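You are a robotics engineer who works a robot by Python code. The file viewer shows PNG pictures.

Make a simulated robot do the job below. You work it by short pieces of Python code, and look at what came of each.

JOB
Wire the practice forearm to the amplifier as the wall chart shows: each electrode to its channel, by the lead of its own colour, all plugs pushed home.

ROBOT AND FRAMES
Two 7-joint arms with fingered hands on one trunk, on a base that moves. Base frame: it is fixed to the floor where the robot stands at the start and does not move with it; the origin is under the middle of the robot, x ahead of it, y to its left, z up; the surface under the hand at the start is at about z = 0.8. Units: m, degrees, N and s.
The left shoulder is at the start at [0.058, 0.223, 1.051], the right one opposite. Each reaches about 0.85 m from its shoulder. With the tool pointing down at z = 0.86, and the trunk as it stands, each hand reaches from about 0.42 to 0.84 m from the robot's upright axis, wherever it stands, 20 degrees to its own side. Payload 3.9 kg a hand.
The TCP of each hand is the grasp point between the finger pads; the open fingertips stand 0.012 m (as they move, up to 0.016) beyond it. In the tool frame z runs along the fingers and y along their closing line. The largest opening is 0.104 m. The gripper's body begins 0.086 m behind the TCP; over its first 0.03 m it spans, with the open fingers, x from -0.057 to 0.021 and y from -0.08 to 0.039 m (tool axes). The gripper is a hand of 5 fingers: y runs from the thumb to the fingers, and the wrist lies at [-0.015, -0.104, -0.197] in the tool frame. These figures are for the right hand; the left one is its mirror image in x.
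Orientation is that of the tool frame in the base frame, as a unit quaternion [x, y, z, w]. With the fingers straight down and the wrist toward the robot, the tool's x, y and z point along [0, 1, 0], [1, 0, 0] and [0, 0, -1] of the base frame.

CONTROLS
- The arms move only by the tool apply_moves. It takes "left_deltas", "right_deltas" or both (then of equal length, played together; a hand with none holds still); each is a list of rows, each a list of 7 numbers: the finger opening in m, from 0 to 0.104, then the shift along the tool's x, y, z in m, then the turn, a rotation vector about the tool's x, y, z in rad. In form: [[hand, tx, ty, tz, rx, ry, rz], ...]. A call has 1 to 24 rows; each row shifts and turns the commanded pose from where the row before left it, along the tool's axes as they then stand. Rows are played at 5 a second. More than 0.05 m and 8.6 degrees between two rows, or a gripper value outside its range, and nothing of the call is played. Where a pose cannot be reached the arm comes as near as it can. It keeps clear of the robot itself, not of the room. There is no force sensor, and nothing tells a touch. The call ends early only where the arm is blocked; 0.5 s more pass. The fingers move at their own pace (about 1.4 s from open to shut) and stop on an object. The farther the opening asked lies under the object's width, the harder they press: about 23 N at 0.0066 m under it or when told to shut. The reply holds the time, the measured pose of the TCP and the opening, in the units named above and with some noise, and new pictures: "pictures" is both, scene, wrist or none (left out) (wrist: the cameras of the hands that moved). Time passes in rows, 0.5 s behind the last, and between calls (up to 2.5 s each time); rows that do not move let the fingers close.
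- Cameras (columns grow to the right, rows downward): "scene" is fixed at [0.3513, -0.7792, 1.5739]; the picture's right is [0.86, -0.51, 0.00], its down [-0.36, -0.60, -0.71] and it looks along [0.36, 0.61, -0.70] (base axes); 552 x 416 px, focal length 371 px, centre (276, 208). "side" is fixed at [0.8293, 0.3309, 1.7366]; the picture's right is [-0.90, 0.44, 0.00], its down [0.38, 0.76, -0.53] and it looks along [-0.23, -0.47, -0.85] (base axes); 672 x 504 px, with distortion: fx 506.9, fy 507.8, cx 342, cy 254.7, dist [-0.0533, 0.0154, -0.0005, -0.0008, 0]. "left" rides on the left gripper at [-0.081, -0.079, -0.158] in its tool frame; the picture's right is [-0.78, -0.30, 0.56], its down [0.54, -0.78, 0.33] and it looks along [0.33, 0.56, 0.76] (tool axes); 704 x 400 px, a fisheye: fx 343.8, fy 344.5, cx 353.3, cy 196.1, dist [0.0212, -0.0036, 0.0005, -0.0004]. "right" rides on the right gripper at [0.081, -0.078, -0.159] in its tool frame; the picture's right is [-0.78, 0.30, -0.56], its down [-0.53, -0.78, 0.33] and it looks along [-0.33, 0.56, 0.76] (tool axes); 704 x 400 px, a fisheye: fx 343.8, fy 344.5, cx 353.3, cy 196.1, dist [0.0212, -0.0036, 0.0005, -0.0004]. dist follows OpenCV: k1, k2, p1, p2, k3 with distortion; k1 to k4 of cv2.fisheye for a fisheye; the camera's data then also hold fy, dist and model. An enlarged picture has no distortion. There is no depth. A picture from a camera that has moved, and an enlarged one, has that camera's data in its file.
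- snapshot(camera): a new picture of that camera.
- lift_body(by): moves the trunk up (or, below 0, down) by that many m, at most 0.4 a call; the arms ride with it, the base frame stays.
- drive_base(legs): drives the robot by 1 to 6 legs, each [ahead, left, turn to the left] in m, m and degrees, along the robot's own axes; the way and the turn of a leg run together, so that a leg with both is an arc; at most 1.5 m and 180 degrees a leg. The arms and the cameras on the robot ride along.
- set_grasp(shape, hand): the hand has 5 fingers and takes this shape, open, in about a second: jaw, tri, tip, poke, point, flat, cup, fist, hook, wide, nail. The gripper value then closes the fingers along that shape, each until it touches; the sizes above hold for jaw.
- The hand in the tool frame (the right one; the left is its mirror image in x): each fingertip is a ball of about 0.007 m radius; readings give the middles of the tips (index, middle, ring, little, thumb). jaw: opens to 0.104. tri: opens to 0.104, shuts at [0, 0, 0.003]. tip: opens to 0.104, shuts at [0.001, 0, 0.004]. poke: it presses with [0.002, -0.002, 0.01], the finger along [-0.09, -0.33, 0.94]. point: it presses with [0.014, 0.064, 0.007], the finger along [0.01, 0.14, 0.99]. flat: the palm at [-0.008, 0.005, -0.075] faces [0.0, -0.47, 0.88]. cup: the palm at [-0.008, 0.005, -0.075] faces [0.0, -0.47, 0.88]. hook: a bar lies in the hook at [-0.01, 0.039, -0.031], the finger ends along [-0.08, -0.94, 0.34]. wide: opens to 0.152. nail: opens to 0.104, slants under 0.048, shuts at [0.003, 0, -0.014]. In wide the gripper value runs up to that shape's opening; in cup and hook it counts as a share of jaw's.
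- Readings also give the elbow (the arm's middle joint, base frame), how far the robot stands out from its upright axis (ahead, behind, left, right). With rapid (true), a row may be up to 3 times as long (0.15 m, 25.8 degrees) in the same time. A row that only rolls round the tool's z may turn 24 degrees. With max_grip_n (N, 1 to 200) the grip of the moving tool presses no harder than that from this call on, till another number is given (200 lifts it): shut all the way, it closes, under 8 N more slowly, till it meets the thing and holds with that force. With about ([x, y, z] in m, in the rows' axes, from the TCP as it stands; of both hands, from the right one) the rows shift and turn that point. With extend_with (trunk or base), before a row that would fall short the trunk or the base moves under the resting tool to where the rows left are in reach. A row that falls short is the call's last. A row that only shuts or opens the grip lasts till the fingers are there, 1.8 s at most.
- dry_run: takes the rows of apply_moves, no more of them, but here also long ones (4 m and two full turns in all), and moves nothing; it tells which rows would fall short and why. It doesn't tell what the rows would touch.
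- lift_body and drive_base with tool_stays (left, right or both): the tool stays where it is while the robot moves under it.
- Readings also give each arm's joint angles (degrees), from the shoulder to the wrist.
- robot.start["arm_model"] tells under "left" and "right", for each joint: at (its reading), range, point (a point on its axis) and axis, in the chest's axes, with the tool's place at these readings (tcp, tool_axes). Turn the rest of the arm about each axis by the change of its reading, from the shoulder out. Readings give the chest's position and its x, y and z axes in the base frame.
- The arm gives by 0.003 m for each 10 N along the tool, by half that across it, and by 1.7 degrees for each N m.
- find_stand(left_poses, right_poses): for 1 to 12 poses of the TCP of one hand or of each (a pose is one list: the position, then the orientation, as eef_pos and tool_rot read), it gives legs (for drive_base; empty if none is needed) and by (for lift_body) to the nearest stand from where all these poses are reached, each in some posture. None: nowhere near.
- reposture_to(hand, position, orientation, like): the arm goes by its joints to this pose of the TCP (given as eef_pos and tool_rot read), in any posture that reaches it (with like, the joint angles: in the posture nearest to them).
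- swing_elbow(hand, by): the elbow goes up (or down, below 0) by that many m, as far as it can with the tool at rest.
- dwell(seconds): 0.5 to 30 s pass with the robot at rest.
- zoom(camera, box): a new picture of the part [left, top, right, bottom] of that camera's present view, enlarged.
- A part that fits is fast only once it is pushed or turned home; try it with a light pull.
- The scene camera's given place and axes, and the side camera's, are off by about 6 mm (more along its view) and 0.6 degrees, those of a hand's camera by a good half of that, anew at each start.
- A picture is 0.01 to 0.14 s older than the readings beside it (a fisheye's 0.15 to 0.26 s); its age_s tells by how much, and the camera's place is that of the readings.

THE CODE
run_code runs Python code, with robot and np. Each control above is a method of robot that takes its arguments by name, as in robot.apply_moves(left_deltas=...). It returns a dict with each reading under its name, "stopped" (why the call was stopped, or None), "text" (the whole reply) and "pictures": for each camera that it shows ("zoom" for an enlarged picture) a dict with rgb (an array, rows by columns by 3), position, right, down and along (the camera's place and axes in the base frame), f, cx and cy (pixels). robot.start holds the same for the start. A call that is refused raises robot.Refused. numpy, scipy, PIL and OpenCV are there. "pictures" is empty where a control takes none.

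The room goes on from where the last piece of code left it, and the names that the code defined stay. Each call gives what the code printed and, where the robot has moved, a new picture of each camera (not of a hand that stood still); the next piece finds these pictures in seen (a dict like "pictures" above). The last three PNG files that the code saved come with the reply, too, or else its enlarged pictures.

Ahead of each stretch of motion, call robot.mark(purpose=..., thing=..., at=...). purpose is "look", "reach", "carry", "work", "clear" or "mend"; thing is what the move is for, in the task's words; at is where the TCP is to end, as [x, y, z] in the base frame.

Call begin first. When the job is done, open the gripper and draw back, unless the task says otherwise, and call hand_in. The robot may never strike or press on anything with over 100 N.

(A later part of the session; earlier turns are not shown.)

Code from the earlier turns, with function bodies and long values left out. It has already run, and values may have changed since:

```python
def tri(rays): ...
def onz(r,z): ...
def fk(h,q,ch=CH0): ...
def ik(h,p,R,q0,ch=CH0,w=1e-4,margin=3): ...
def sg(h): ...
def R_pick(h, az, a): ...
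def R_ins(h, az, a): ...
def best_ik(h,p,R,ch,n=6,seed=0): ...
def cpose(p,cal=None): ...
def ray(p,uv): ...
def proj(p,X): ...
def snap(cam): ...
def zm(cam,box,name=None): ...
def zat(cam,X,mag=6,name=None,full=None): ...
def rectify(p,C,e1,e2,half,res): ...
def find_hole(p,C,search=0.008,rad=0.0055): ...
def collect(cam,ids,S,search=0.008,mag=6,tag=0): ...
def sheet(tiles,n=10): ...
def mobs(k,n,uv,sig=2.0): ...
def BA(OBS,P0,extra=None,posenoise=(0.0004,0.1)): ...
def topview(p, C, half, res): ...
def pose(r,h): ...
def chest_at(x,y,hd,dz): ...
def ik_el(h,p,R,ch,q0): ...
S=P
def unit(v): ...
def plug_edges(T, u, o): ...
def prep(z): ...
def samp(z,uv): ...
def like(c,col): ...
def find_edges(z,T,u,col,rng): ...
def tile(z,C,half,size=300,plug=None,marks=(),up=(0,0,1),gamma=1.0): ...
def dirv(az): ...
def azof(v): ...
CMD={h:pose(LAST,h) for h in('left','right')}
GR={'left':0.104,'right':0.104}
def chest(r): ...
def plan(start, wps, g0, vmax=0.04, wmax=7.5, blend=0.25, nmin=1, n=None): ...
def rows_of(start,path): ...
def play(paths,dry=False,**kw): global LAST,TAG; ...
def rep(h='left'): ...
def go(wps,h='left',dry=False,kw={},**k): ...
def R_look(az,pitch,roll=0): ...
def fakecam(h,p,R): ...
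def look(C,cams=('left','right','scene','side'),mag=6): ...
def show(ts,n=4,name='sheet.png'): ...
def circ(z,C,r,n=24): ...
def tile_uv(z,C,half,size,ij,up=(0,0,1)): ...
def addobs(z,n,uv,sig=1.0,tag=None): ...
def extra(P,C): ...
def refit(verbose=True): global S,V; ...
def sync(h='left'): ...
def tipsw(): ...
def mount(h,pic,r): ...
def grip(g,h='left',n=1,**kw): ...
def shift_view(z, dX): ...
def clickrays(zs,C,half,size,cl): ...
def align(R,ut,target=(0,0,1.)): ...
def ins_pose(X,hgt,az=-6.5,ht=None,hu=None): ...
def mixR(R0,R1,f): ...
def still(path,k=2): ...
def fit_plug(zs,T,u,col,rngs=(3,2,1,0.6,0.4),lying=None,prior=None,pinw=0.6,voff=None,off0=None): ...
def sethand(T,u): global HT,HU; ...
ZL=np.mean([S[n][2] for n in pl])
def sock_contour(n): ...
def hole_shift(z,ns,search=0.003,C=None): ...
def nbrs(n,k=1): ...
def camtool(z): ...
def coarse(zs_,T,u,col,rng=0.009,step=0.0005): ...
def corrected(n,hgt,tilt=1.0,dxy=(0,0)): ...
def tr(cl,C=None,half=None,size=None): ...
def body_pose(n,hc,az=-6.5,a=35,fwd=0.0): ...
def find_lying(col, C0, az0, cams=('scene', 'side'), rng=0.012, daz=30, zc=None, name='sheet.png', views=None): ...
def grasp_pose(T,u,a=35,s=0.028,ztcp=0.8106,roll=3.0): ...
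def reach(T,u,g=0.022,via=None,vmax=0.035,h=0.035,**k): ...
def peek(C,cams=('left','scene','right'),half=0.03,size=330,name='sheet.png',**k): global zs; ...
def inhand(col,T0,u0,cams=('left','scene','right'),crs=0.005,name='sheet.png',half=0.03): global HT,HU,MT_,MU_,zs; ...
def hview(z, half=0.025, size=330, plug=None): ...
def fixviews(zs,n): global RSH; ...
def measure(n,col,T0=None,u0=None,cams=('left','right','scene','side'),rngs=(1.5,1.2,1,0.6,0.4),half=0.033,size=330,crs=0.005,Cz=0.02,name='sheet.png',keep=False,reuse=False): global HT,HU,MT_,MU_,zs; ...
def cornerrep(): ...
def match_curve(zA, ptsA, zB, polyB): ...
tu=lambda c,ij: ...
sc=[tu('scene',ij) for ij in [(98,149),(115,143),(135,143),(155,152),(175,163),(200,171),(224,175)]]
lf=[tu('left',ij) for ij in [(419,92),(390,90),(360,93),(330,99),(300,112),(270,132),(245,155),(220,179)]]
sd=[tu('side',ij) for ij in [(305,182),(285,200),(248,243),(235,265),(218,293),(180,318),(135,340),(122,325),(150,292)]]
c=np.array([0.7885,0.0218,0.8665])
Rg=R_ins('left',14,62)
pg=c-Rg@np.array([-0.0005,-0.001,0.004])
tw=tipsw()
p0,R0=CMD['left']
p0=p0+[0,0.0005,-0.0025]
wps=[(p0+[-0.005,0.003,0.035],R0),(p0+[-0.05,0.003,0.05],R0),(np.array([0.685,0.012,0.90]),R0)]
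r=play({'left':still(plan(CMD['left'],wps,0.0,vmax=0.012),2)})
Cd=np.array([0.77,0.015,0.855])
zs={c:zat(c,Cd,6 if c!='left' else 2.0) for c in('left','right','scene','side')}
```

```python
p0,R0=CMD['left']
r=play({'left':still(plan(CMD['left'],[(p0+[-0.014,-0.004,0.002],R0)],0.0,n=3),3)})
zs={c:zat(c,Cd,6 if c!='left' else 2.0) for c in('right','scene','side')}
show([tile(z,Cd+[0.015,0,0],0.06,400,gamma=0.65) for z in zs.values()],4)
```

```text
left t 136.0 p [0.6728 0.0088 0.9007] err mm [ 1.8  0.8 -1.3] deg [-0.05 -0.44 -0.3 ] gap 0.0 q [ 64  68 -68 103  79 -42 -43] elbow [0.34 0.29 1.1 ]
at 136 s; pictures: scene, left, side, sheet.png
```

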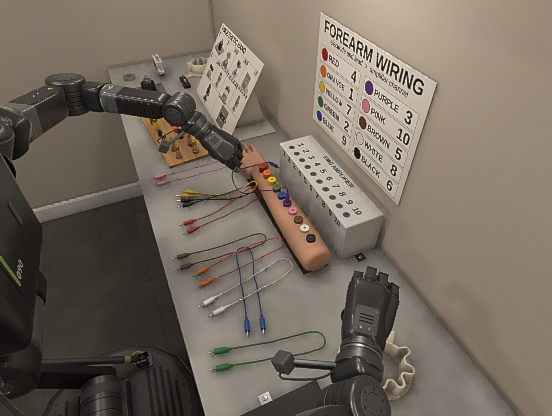

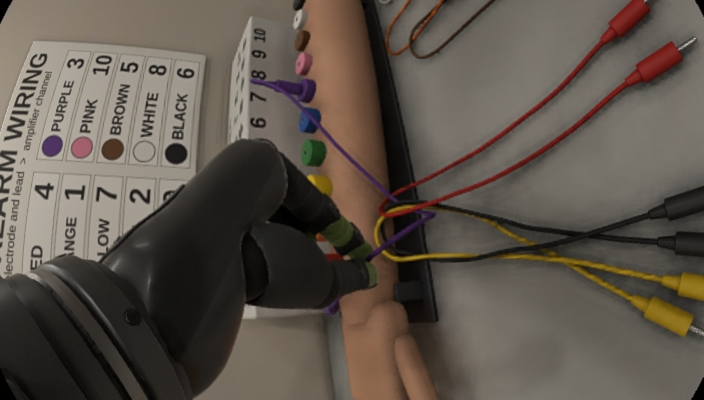

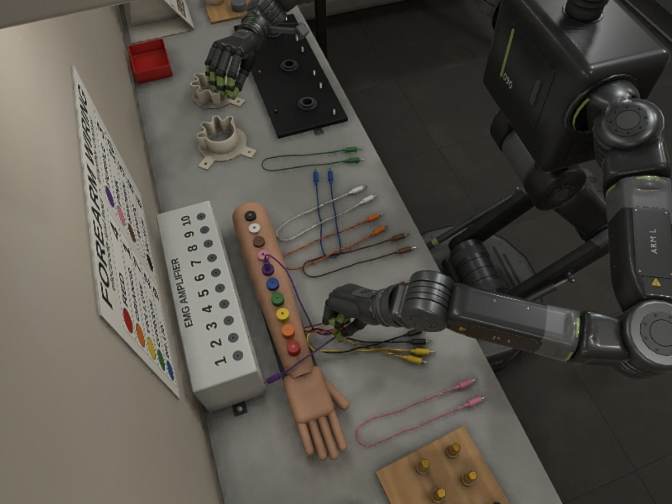

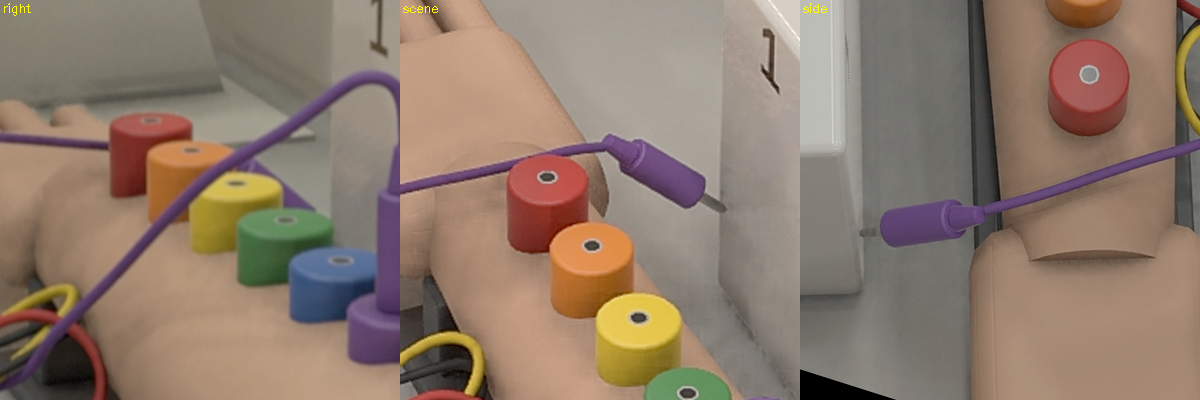

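```python
for nm,C_,h_,s_,cl in [('before relief',Cd,0.08,330,{'scene':(203,118),'side':(121,188)}),('before tip',Cd,0.08,330,{'scene':(265,170),'side':(52,203)}),
    ('now relief',Cd+[0.015,0,0],0.06,400,{'scene':(208,140),'side':(185,211)}),('now tip',Cd+[0.015,0,0],0.06,400,{'scene':(325,210),'side':(62,233)})]:
    print(nm,tr(cl,C_,h_,s_))
Xr=tr({'scene':(208,140),'side':(185,211)},Cd+[0.015,0,0],0.06,400)[0]; Xt=tr({'scene':(325,210),'side':(62,233)},Cd+[0.015,0,0],0.06,400)[0]
zs=look(Xt,cams=('scene','side'))
T,u,q=fit_plug(list(zs.values()),Xr-unit(Xr-Xt)*0.05,unit(Xr-Xt),'purple',rngs=(2,1,0.6,0.4)); print(T,u,q)
show([tile(z,T+u*0.015,0.03,450,gamma=0.6,plug=(T,u)) for z in zs.values()],2)
```

```text
before relief (array([0.7952, 0.0261, 0.8666]), [np.float64(0.0019116080167501976), np.float64(0.0019116080167499478)])
before tip (array([0.8271, 0.0154, 0.8298]), [np.float64(0.00018926367843291993), np.float64(0.00018926367843275443)])
now relief (array([0.7913, 0.0229, 0.8698]), [np.float64(0.0008602429528337789), np.float64(0.0008602429528337966)])
now tip (array([0.8275, 0.0128, 0.8361]), [np.float64(0.0003358588936362435), np.float64(0.00033585889363643966)])
[0.8277 0.013  0.836 ] [-0.7239  0.2136  0.656 ] [[12, 16, 8, 5], [24, 10, 8, 5]]
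at 136 s; pictures: sheet.png
```

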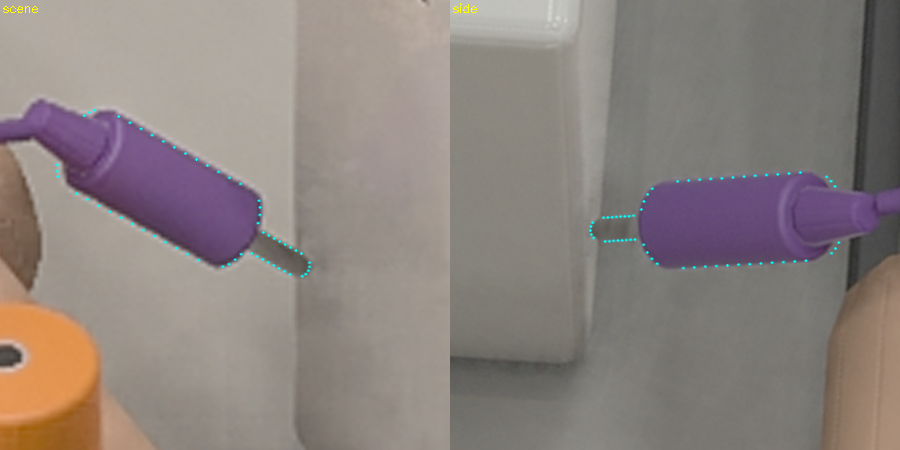

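```python
p0,R0=CMD['left']; p1=p0+[0.003,0,-0.012]
path=plan(CMD['left'],[(p1,R0)],0.0,n=2)+[(p1,R0,0.016),(p1,R0,0.02)]+plan((p1,R0),[(p1+[0.005,0,0.04],R0),(np.array([0.74,0.012,0.945]),R0)],0.02,vmax=0.02)
r=play({'left':still(path,2)})
Cd=np.array([0.795,0.018,0.855]); zs={c:zat(c,Cd,6 if c!='left' else 3.0) for c in('left','right','scene','side')}
show([tile(z,Cd,0.055,330,gamma=0.65) for z in zs.values()],4)
```

```text
left t 139.4 p [0.7415 0.012  0.9444] err mm [ 1.5  0.  -0.6] deg [-0.21 -0.01 -0.32] gap 0.0206 q [ 72  59 -67  86  88 -50 -54] elbow [0.38 0.25 1.11]
at 139 s; pictures: scene, left, side, sheet.png
```

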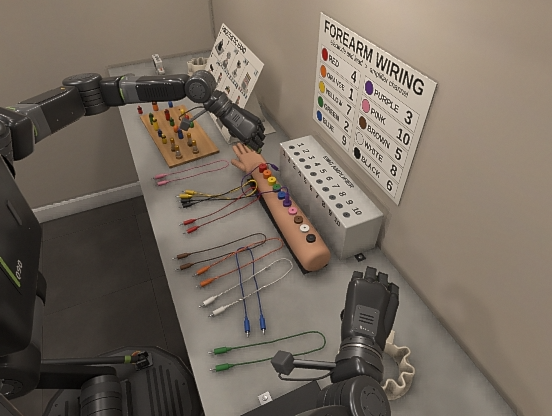

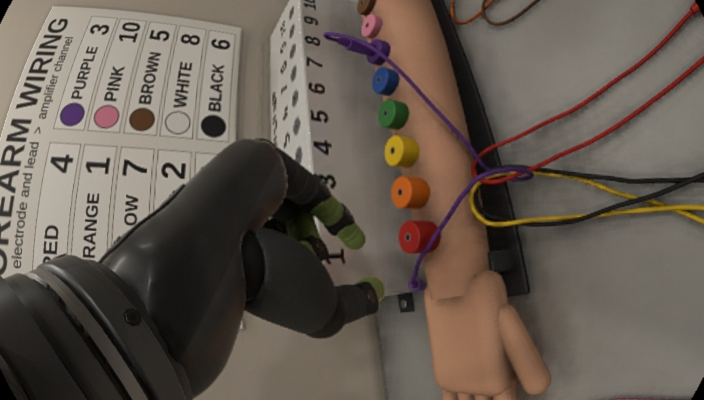

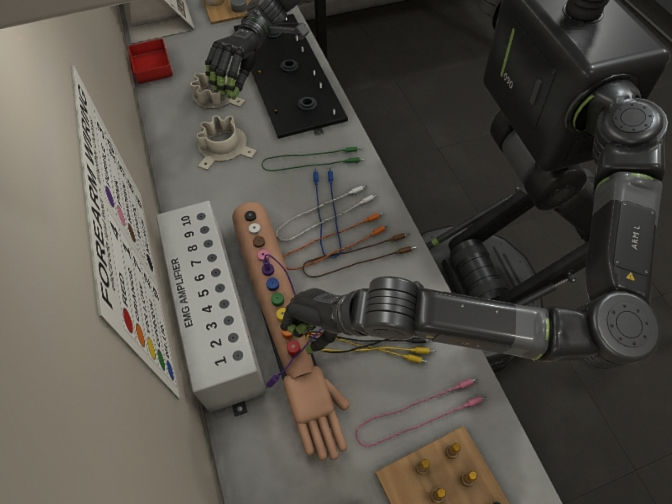

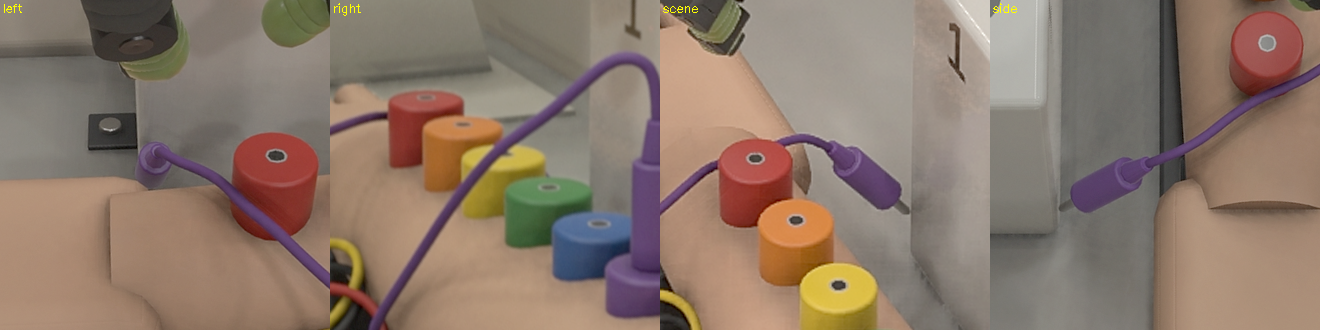

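```python
Xr=tr({'scene':(170,142),'side':(160,163)},Cd,0.055,330)[0]; Xt=tr({'scene':(249,213),'side':(70,209)},Cd,0.055,330)[0]
zz=[zs['scene'],zs['side'],zs['left']]
T,u,q=fit_plug(zz,Xr-unit(Xr-Xt)*0.05,unit(Xr-Xt),'purple',rngs=(2,1,0.6,0.4),voff=(0.2,0.2,1.0)); print(T,u,q,azof(-u),np.degrees(np.arcsin(u[2])))
show([tile(z,T+u*0.025,0.035,330,gamma=0.6,plug=(T+z['off'],u)) for z in zz],3)
fs=snap('side'); fc=snap('scene')
for a,b in [((178,397),(313,119)),((101,305),(321,12)),((75,66),(437,82))]:
    print('chart',tri([ray(fs,a),ray(fc,b)]))
for ij in [(167,215),(170,200),(180,187),(205,181),(168,300)]: print('palm edge',onz(ray(zs['side'],tile_uv(zs['side'],Cd,0.055,330,ij)),0.852))
print('palm corner',tr({'left':(118,178),'side':(172,205)},Cd,0.055,330))
TL,UL=T,u
```

```text
[0.8278 0.0185 0.8214] [-0.6065  0.0176  0.7949] [[17, 16, 8, 5], [24, 16, 8, 5], [12, 0, 0, 0]] 358.3330647238653 52.646404490887655
chart (array([0.9522, 0.0237, 0.9706]), [np.float64(0.0016311490916093767), np.float64(0.0016311490916094606)])
chart (array([0.9475, 0.0196, 1.2739]), [np.float64(0.0010739494340676465), np.float64(0.001073949434067598)])
chart (array([ 0.9036, -0.3877,  1.2704]), [np.float64(0.0018086774626121154), np.float64(0.0018086774626119581)])
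palm edge [0.7961 0.0348 0.852 ]
palm edge [0.7945 0.0297 0.852 ]
palm edge [0.7906 0.0255 0.852 ]
palm edge [0.7821 0.0243 0.852 ]
palm edge [0.7991 0.0642 0.852 ]
palm corner (array([0.7938, 0.0329, 0.8528]), [np.float64(0.001099532555559366), np.float64(0.0010995325555594798)])
at 139 s; pictures: sheet.png
```

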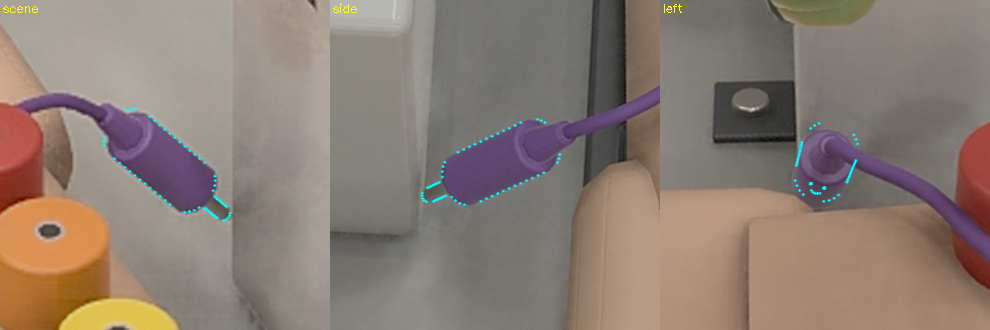

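```python
tu=lambda c,ij:tile_uv(zs[c],TL+UL*0.025,0.035,330,ij)
sc=[tu('scene',ij) for ij in [(100,110),(85,101),(70,97),(50,97),(30,102)]]
sd=[tu('side',ij) for ij in [(238,131),(260,125),(285,116),(310,104),(329,92)]]
cv_=match_curve(zs['scene'],sc,zs['side'],sd)
for X,e,k in cv_: print(X,round(e*1000,1),k,round(np.linalg.norm(X-(TL+UL*0.05))*1000,1))
lf=[tu('left',ij) for ij in [(168,146),(185,152),(205,160),(230,172),(260,190),(290,222)]]
for X,e,k in match_curve(zs['side'],sd,zs['left'],lf): print('sl',X,round(e*1000,1),k,round(np.linalg.norm(X-(TL+UL*0.05))*1000,1))
```

```text
[0.7973 0.0195 0.8616] 0.0 0 0.4
[0.7939 0.0199 0.865 ] 0.0 56 5.2
[0.7903 0.0197 0.8675] 0.0 111 9.6
[0.785  0.0187 0.8703] 0.0 188 15.5
[0.779  0.0164 0.8729] 0.0 289 22.1
sl [0.7972 0.0182 0.8581] 0.0 40 3.3
sl [0.7926 0.0184 0.8616] 0.0 49 4.9
sl [0.7875 0.0181 0.8653] 0.0 69 10.9
sl [0.7823 0.0168 0.8684] 0.0 103 17.0
sl [0.7783 0.015  0.8701] 0.0 138 21.6
at 139 s; pictures: none, as the robot has not moved
```

```python
c=np.array([0.7898,0.0192,0.8672]); Rg=R_ins('left',2,58); pg=c-Rg@np.array([-0.0005,-0.001,0.004])+[-0.001,0,-0.0015]
robot.mark(purpose='mend',thing='purple lead, second plug: take it by the cable just behind the plug',at=pg.round(3).tolist())
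wps=[(pg+[-0.006,0,0.035],Rg,0.013),(pg,Rg,0.013)]
r=play({'left':still(plan(CMD['left'],wps,GR['left'],vmax=0.018),2)}); tw=tipsw(); print(tw)
peek(c,cams=('left','scene','side'),marks=[tw,c],size=400)
```

```text
left t 141.5 p [0.789  0.0169 0.8729] err mm [ 1.9 -1.2  3.5] deg [-0.55 -0.17  0.34] gap 0.0128 q [ 65  49 -61  64 102 -49 -90] elbow [0.4  0.21 1.06]
[[0.7914 0.0034 0.8698]
 [0.7894 0.0304 0.8707]]
at 142 s; pictures: scene, left, side, sheet.png
```

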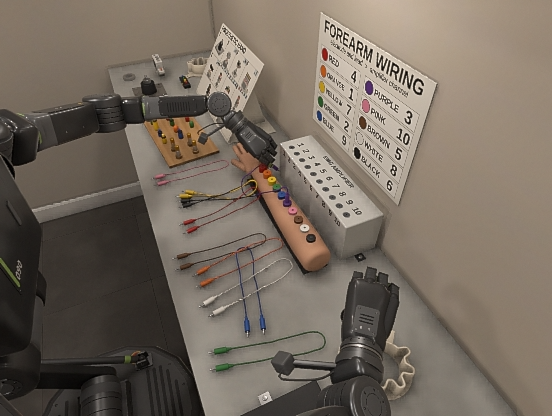

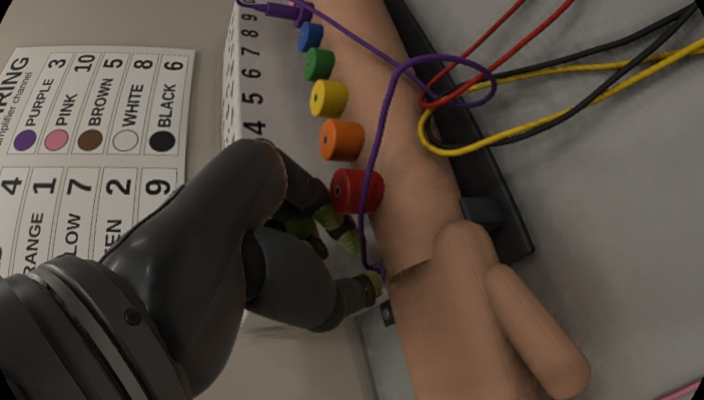

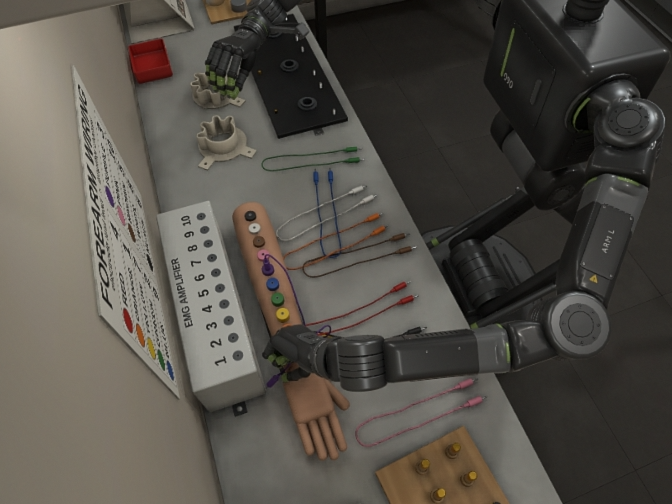

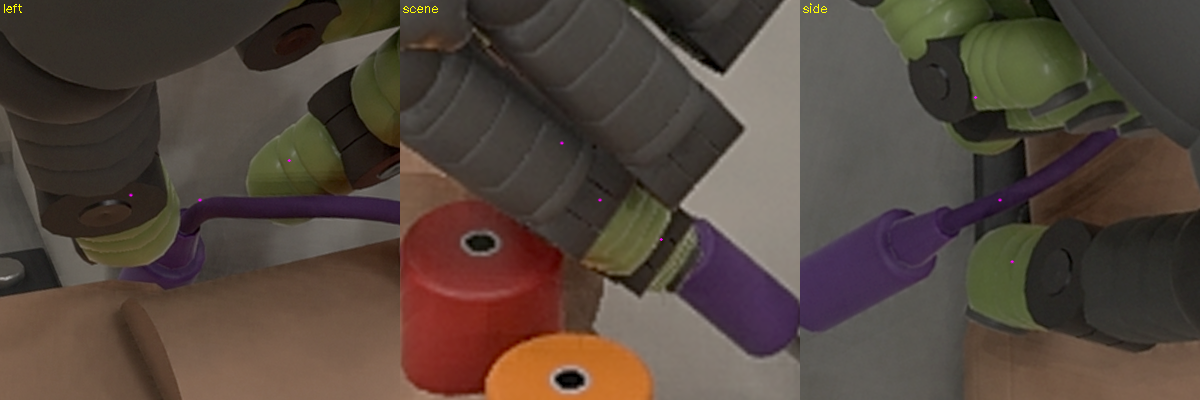

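```python
p0,R0=CMD['left']; p0=p0+[0,0.001,-0.0005]
r=play({'left':[(p0,R0,0.008),(p0,R0,0.0),(p0,R0,0.0)]},max_grip_n=10); print(r['left_fingertips'][0],r['left_fingertips'][4])
robot.mark(purpose='carry',thing='purple lead, second plug to channel 3',at=(S[3]+[0,0,0.055]).round(3).tolist())
wps=[(p0+[-0.004,0,0.04],R0),(p0+[-0.008,-0.012,0.13],R0)]
r=play({'left':still(plan(CMD['left'],wps,0.0,vmax=0.014),2)}); print(r['left_fingertips'][0],r['left_fingertips'][4])
T,u=inhand('purple',TL+[-0.010,-0.012,0.128],UL,cams=('left','scene','side','right'),crs=0.009,half=0.05); print(T,u)
```

```text
left t 142.6 p [0.7894 0.0166 0.8714] err mm [ 2.3 -2.5  2.5] deg [-0.58 -0.06  0.45] gap 0.0085 q [ 65  49 -61  64 102 -49 -89] elbow [0.4  0.21 1.06]
[-0.0027, 0.0058, 0.0026] [-0.0007, -0.0043, -0.0004]
left t 146.1 p [0.7796 0.0072 0.9991] err mm [0.5 0.1 0.2] deg [-0.24 -0.05  0.08] gap 0.0 q [ 79  52 -64  72  99 -59 -76] elbow [0.41 0.22 1.12]
[-0.0019, 0.0043, 0.0038] [0.0009, -0.0055, 0.0032]
[[2, 0, 0, 0], [0, 0, 0, 0], [0, 0, 0, 0], [0, 0, 0, 0]] voff [0.0, 0.0, 0.0, 0.0]
in hand [ 8.5  1.8 63.8] [-0.141 -0.004 -0.99 ] lean 98.1 pinch at 61.0 off [ 0.4  2.2 -0.1] tips apart 10.2
[0.8189 0.0066 0.9481] [-0.6449 -0.0161  0.7641]
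at 150 s; pictures: scene, left, side, sheet.png
```

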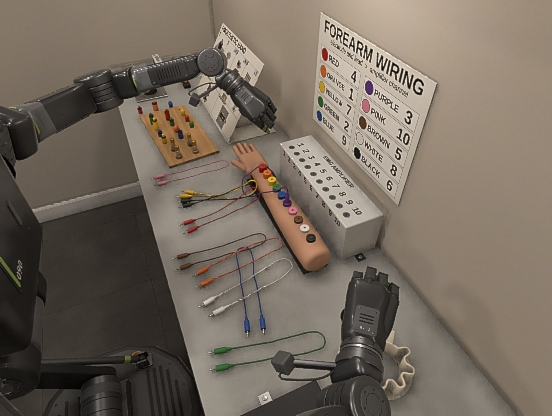

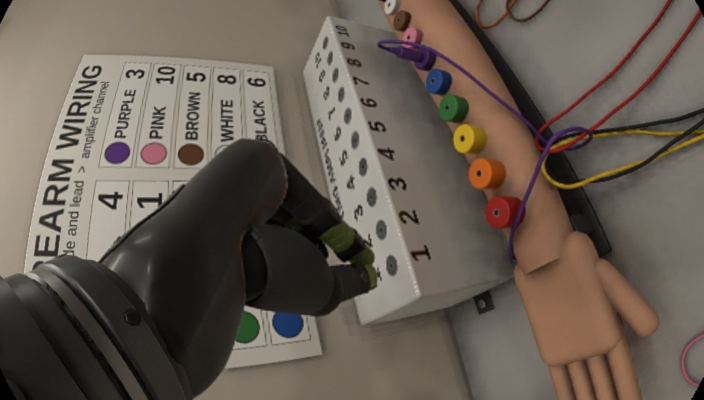

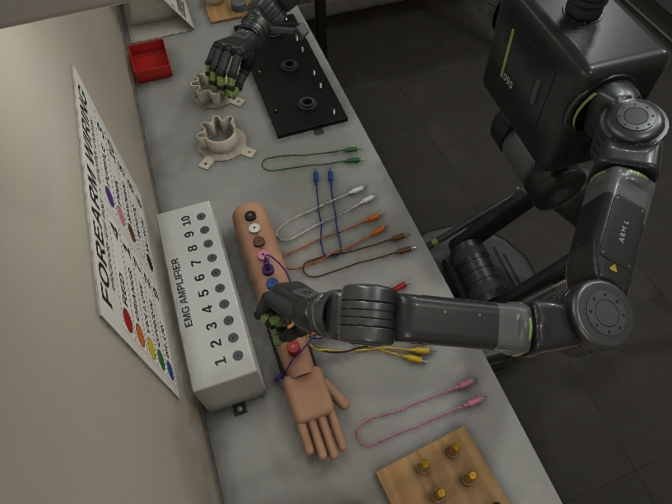

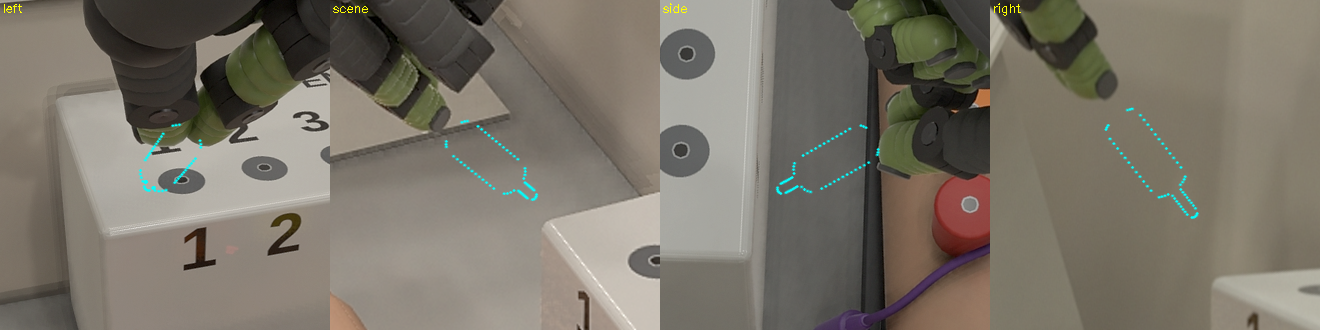

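```python
Cd=np.array([0.795,0.018,0.85]); zs={c:zat(c,Cd,6 if c!='left' else 3.5) for c in('left','scene','side')}
show([tile(z,Cd,0.05,420,gamma=0.6) for z in zs.values()],4)
```

```text
at 154 s; pictures: sheet.png
```

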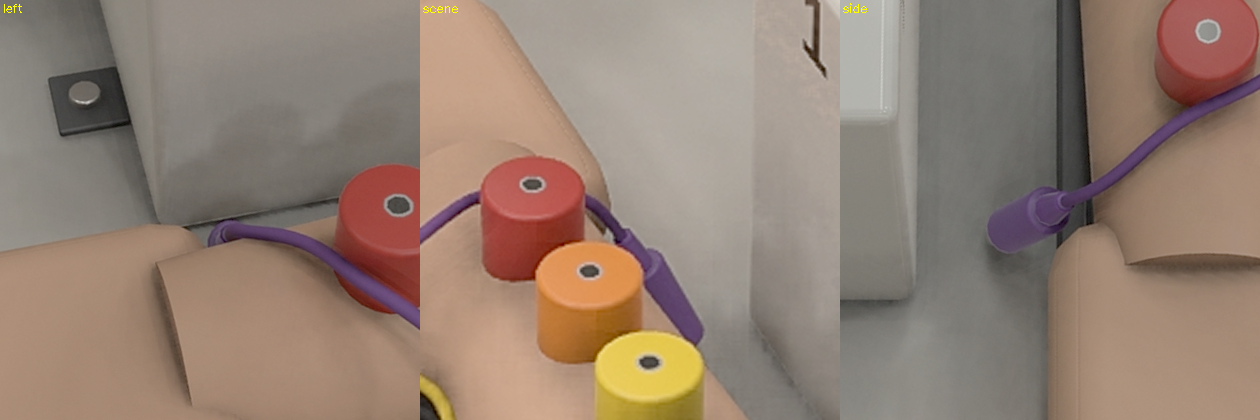

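```python
Cd=np.array([0.71,-0.015,0.865]); zs={c:zat(c,Cd,6 if c!='left' else 2.5) for c in('left','scene','right')}
show([tile(z,Cd,0.06,420,gamma=0.7) for z in zs.values()],4)
```

```text
at 157 s; pictures: sheet.png
```

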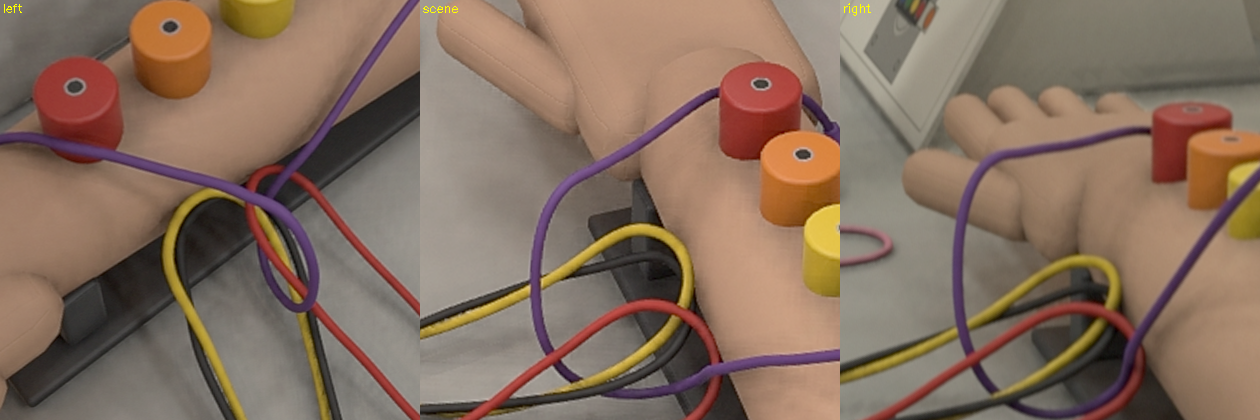

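```python
off,s1,s2=hole_shift(zs['left'],['orange','red','yellow'],0.004); shift_view(zs['left'],-off); print(off,s1,s2)
tu=lambda c,ij:tile_uv(zs[c],Cd,0.06,420,ij)
sc=[tu('scene',ij) for ij in [(295,94),(265,112),(235,133),(205,153),(175,166),(150,178),(130,202),(117,245)]]
lf=[tu('left',ij) for ij in [(60,146),(110,155),(160,169),(210,183),(255,198),(285,210),(305,235),(314,270)]]
cv_=match_curve(zs['scene'],sc,zs['left'],lf)
for X,e,k in cv_: print(X,round(e*1000,1),k)
c=cv_[2][0]; d=cv_[0][0]-cv_[4][0]; azc=(azof(d)+180)%360-180; print(c,azc)
Rg=R_ins('left',min(azc,30),62); pg=c-Rg@np.array([-0.0005,-0.001,0.004])+[-0.001,0,-0.001]
robot.mark(purpose='mend',thing='purple lead, second plug: lift it back to the front by its cable',at=pg.round(3).tolist())
wps=[(pg+[0.0,0,0.05],Rg,0.018),(pg,Rg,0.018)]
r=play({'left':still(plan(CMD['left'],wps,0.006,vmax=0.02),2)}); tw=tipsw(); print(tw)
peek(c,cams=('left','scene','right','side'),marks=[tw,c])
```

```text
[-0.0009 -0.0001 -0.0005] 0.9981840194761397 0.6156361417787288
[0.7468 0.0045 0.8808] 0.0 4
[ 0.7341 -0.0016  0.8828] 0.0 44
[ 0.7219 -0.007   0.8832] 0.0 83
[ 0.7099 -0.0122  0.8838] 0.0 122
[ 0.699  -0.0156  0.8854] 0.0 158
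[ 0.6899 -0.0184  0.8863] 0.0 199
[ 0.6828 -0.0202  0.8814] 0.0 242
[ 0.6781 -0.0215  0.8683] 0.1 283
[ 0.7219 -0.007   0.8832] 22.85756274778413
left t 159.3 p [ 0.719  -0.0091  0.8867] err mm [-0.9 -0.6  0.7] deg [ 0.09 -0.08 -0.25] gap 0.0171 q [ 67  59 -71  94  68 -43 -29] elbow [0.37 0.25 1.09]
[[ 0.7267 -0.0234  0.8827]
 [ 0.715   0.006   0.8843]]
at 159 s; pictures: scene, left, side, sheet.png
```

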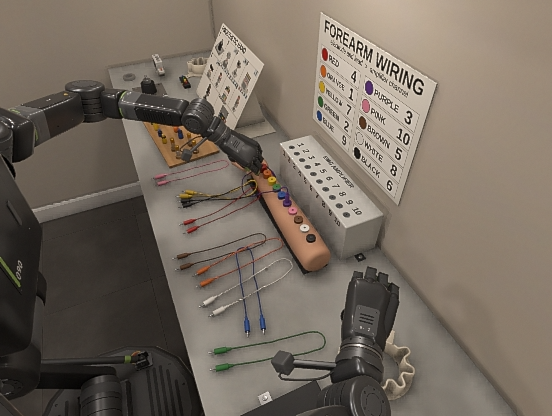

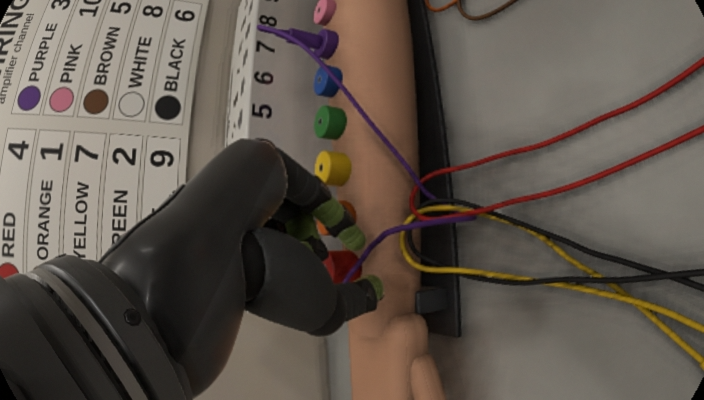

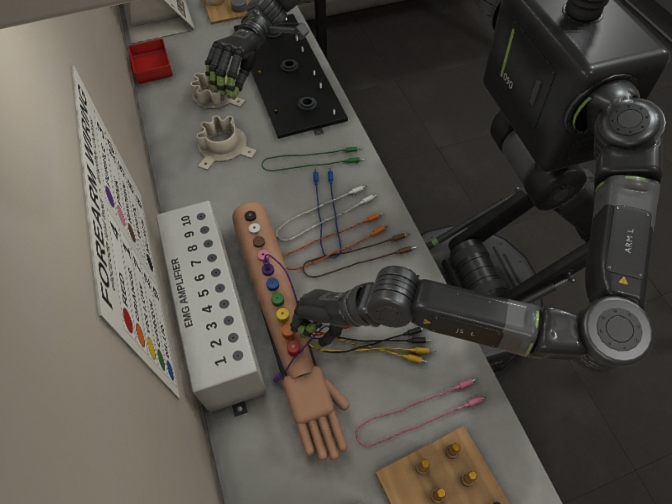

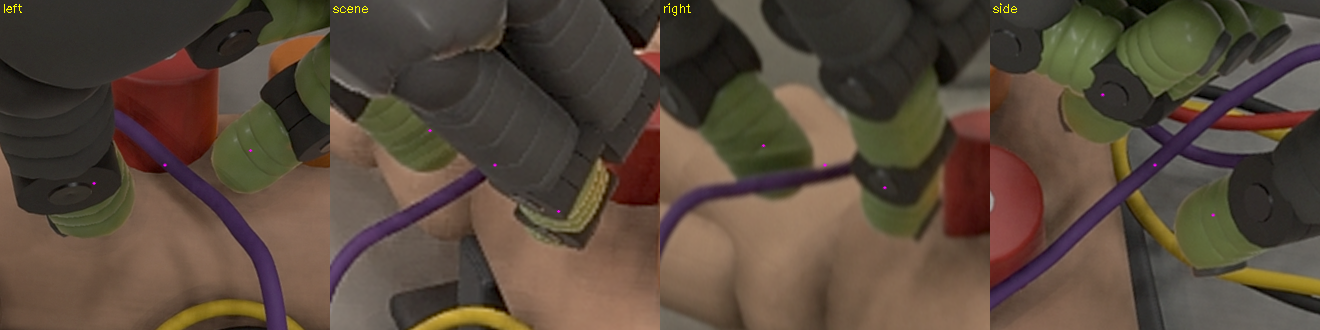

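```python
p0,R0=CMD['left']; p0=p0+[0,0.001,0.0005]
r=play({'left':[(p0,R0,0.01),(p0,R0,0.0),(p0,R0,0.0)]+[(p0+[0,0,dz],R0,0.0) for dz in (0.004,0.012,0.02,0.025)]},max_grip_n=8); print(r['left_fingertips'][0],r['left_fingertips'][4])
peek(c+[0,0,0.022],cams=('left','scene','right','side'),half=0.05)
```

```text
left t 161.8 p [ 0.7205 -0.0081  0.9114] err mm [ 0.6 -0.6 -0.1] deg [ 0.09 -0.08 -0.25] gap 0.0003 q [ 71  59 -72  95  70 -46 -29] elbow [0.38 0.25 1.1 ]
[-0.0017, 0.0017, 0.0039] [-0.0002, -0.0067, 0.0044]
at 162 s; pictures: scene, left, side, sheet.png
```

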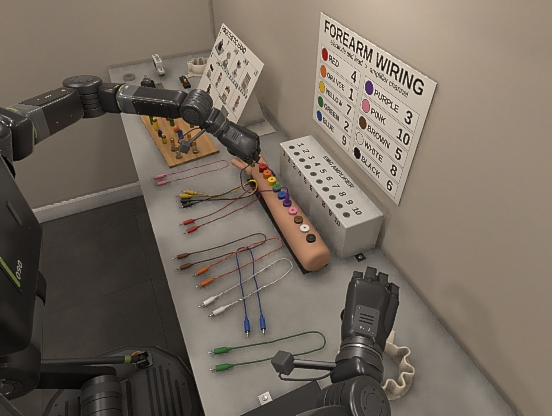

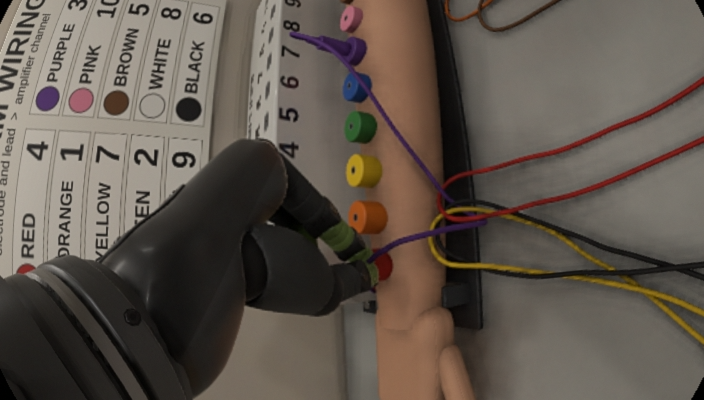

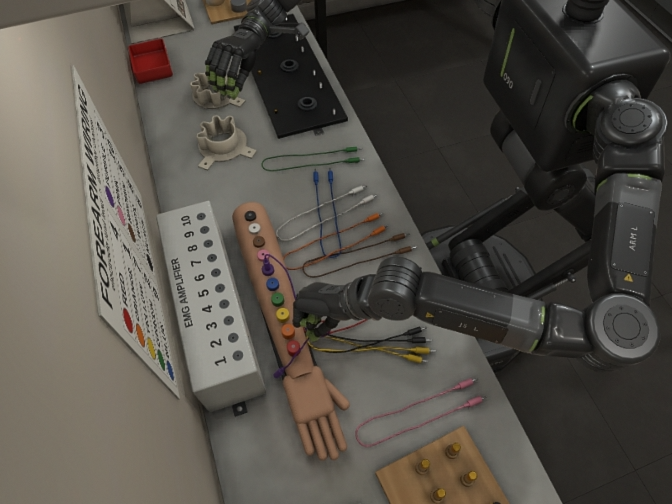

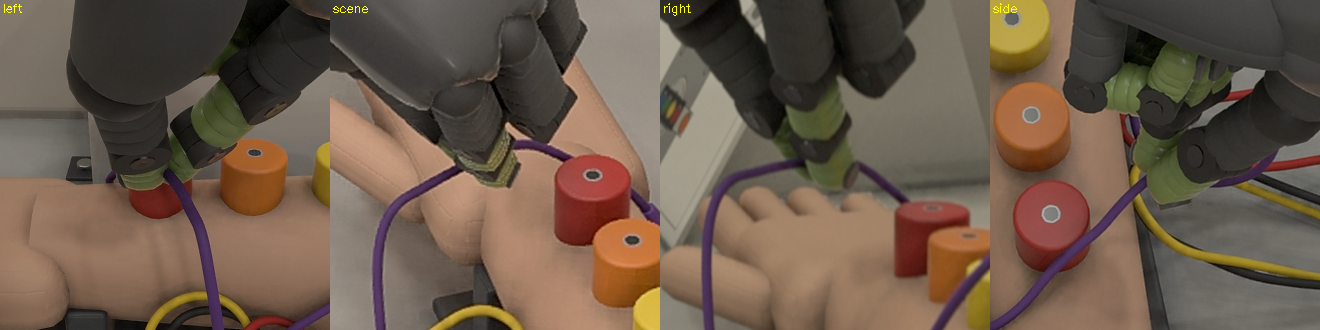

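```python
p0,R0=CMD['left']; R1=R_ins('left',0,62)
wps=[(np.array([0.738,0.008,0.985]),R0),(np.array([0.70,0.005,1.0]),R0),(np.array([0.645,-0.045,0.98]),R1)]
r=play({'left':still(plan(CMD['left'],wps,0.0,vmax=0.012),2)})
peek(np.array([0.66,-0.04,0.90]),cams=('scene','right'),half=0.1,size=450) if False else None
Cd=np.array([0.66,-0.04,0.90]); zs={c:zat(c,Cd,4) for c in('scene','right','side')}
show([tile(z,Cd,0.11,400,gamma=0.75) for z in zs.values()],4)
```

```text
left t 166.0 p [ 0.6442 -0.046   0.9814] err mm [-0.8 -1.   1.4] deg [-0.17 -0.02  0.19] gap 0.0003 q [ 76  65 -68 107  92 -54 -51] elbow [0.35 0.28 1.12]
at 167 s; pictures: scene, left, side, sheet.png
```

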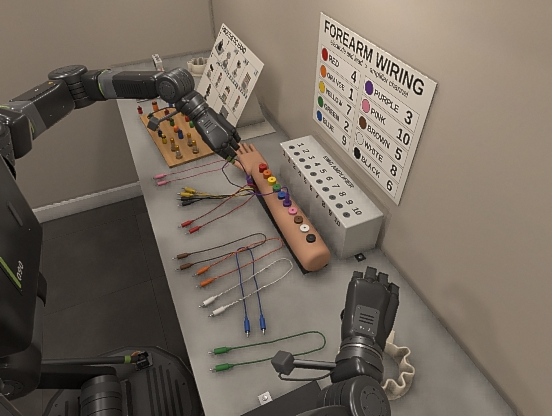

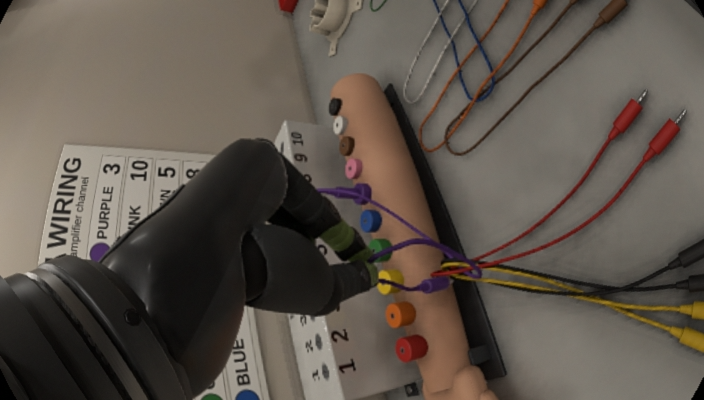

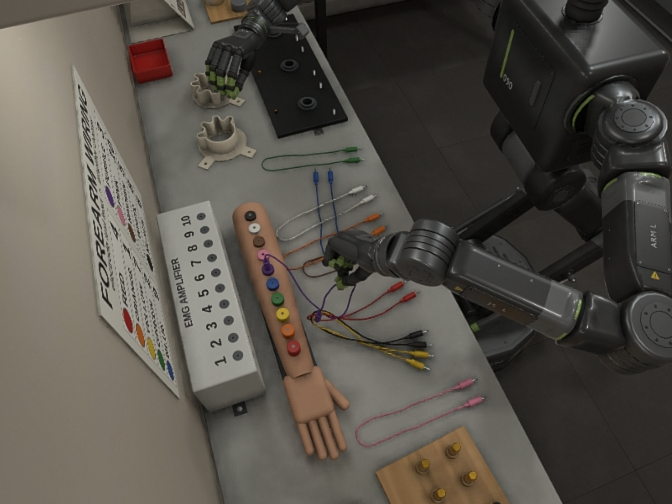

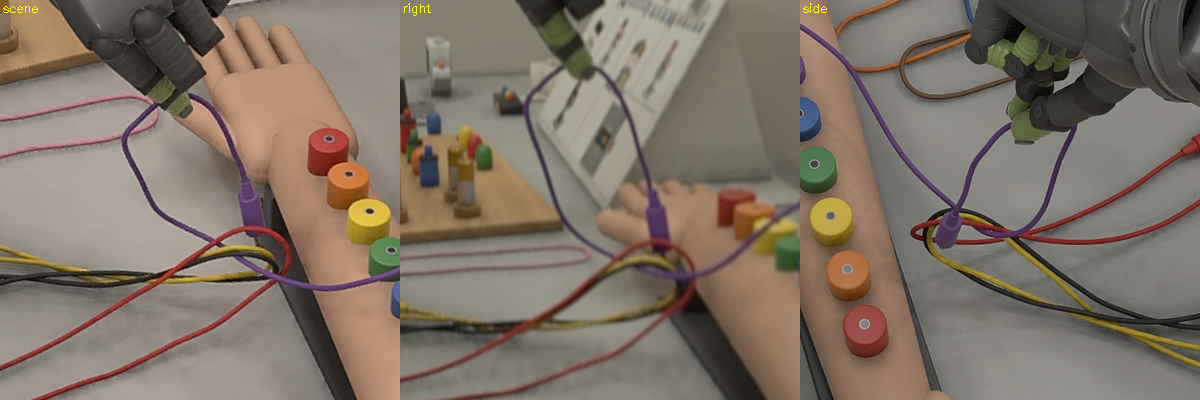

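```python
p0,R0=CMD['left']; R1=R_ins('left',-105,58)
wps=[(p0+[-0.012,-0.005,0.022],R0),(np.array([0.605,-0.075,1.0]),mixR(R0,R1,0.5)),(np.array([0.585,-0.08,0.965]),R1)]
path=still(plan(CMD['left'],wps,0.0,vmax=0.012,wmax=6),2)
r=play({'left':path})
Cd=np.array([0.585,-0.10,0.87]); zs={c:zat(c,Cd,4) for c in('scene','right','side')}
show([tile(z,Cd,0.11,400,gamma=0.75) for z in zs.values()],4)
```

```text
left t 171.2 p [ 0.5851 -0.081   0.9651] err mm [ 0.1 -1.   0.1] deg [ 0.12 -0.02 -0.05] gap 0.0003 q [  86   37  -80   65  126 -115 -158] elbow [0.45 0.15 1.13]
at 171 s; pictures: scene, left, side, sheet.png
```

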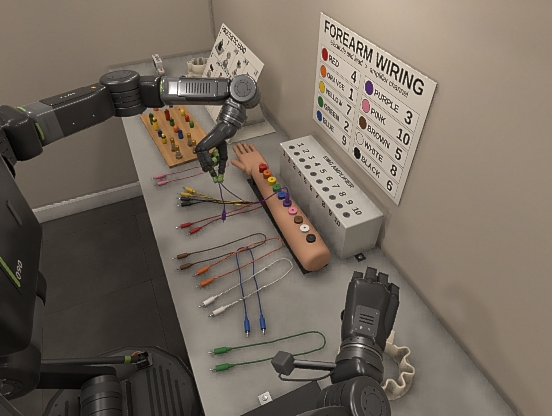

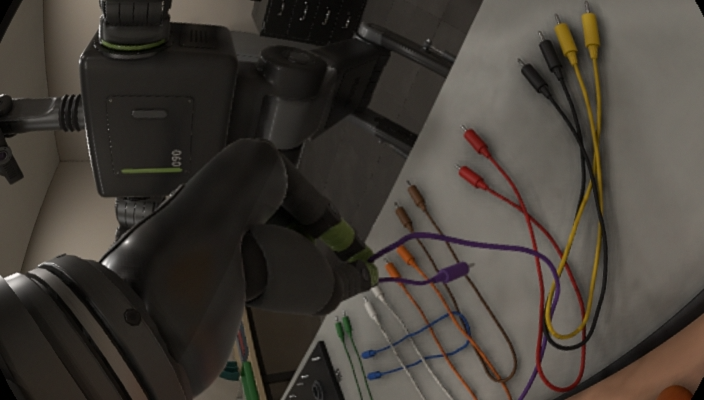

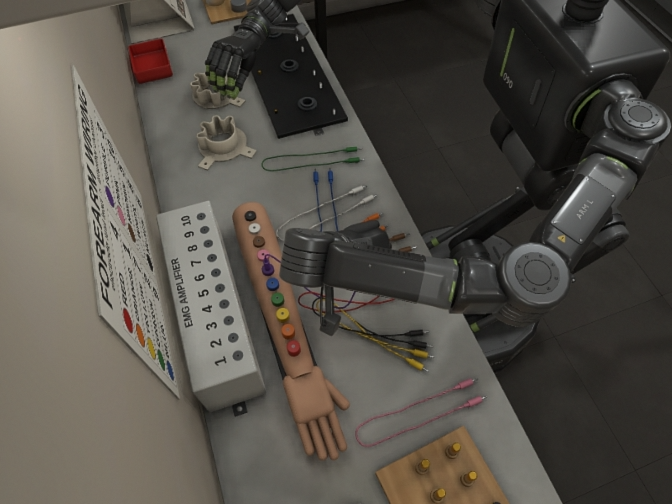

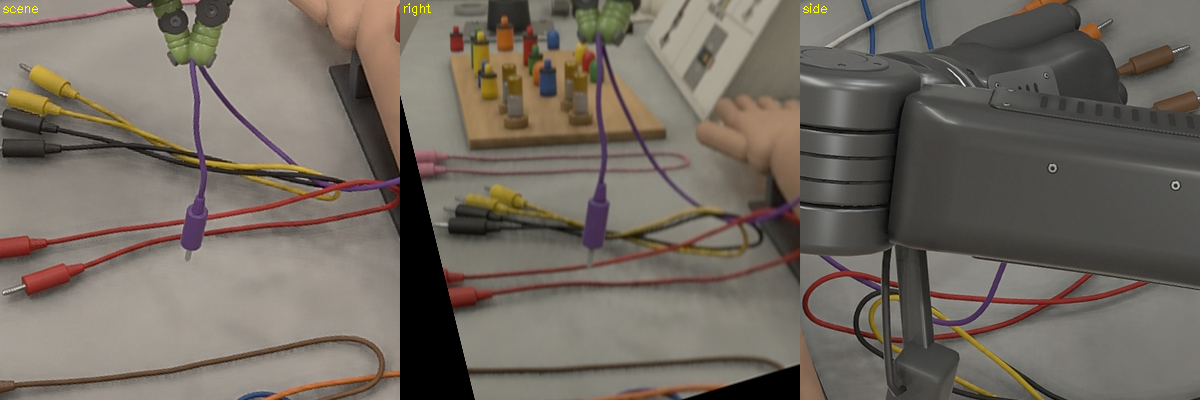

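```python
Xt,e=tr({'scene':(187,261),'right':(189,267)},Cd,0.11,400); print(Xt,e)
p0,R0=CMD['left']; dz=Xt[2]-0.802; sh=np.array([0.562,-0.13,0])-Xt*[1,1,0]; print(sh,dz)
d=dirv(62); pA=p0+sh-[0,0,dz]
R1=R_ins('left',-90,58)
wps=[(pA+[0,0,0.004],R0),(pA+d*0.035-[0,0,0.025],mixR(R0,R1,0.5)),(pA+d*0.062-[0,0,0.07],R1)]
r=play({'left':still(plan(CMD['left'],wps,0.0,vmax=0.01,wmax=5),2)})
Cd=np.array([0.585,-0.09,0.83]); zs={c:zat(c,Cd,4) for c in('scene','right')}
show([tile(z,Cd,0.09,400,gamma=0.75) for z in zs.values()],4)
```

```text
[ 0.5758 -0.109   0.8337] [np.float64(0.0013818930974106385), np.float64(0.0013818930974106405)]
[-0.0138 -0.021   0.    ] 0.03172154003712491
left t 174.9 p [ 0.6004 -0.0474  0.8634] err mm [ 0.1 -1.2  0.1] deg [-0.02  0.09 -0.28] gap 0.0003 q [  76   42  -81   62  123 -103 -160] elbow [0.43 0.18 1.09]
at 175 s; pictures: scene, left, side, sheet.png
```

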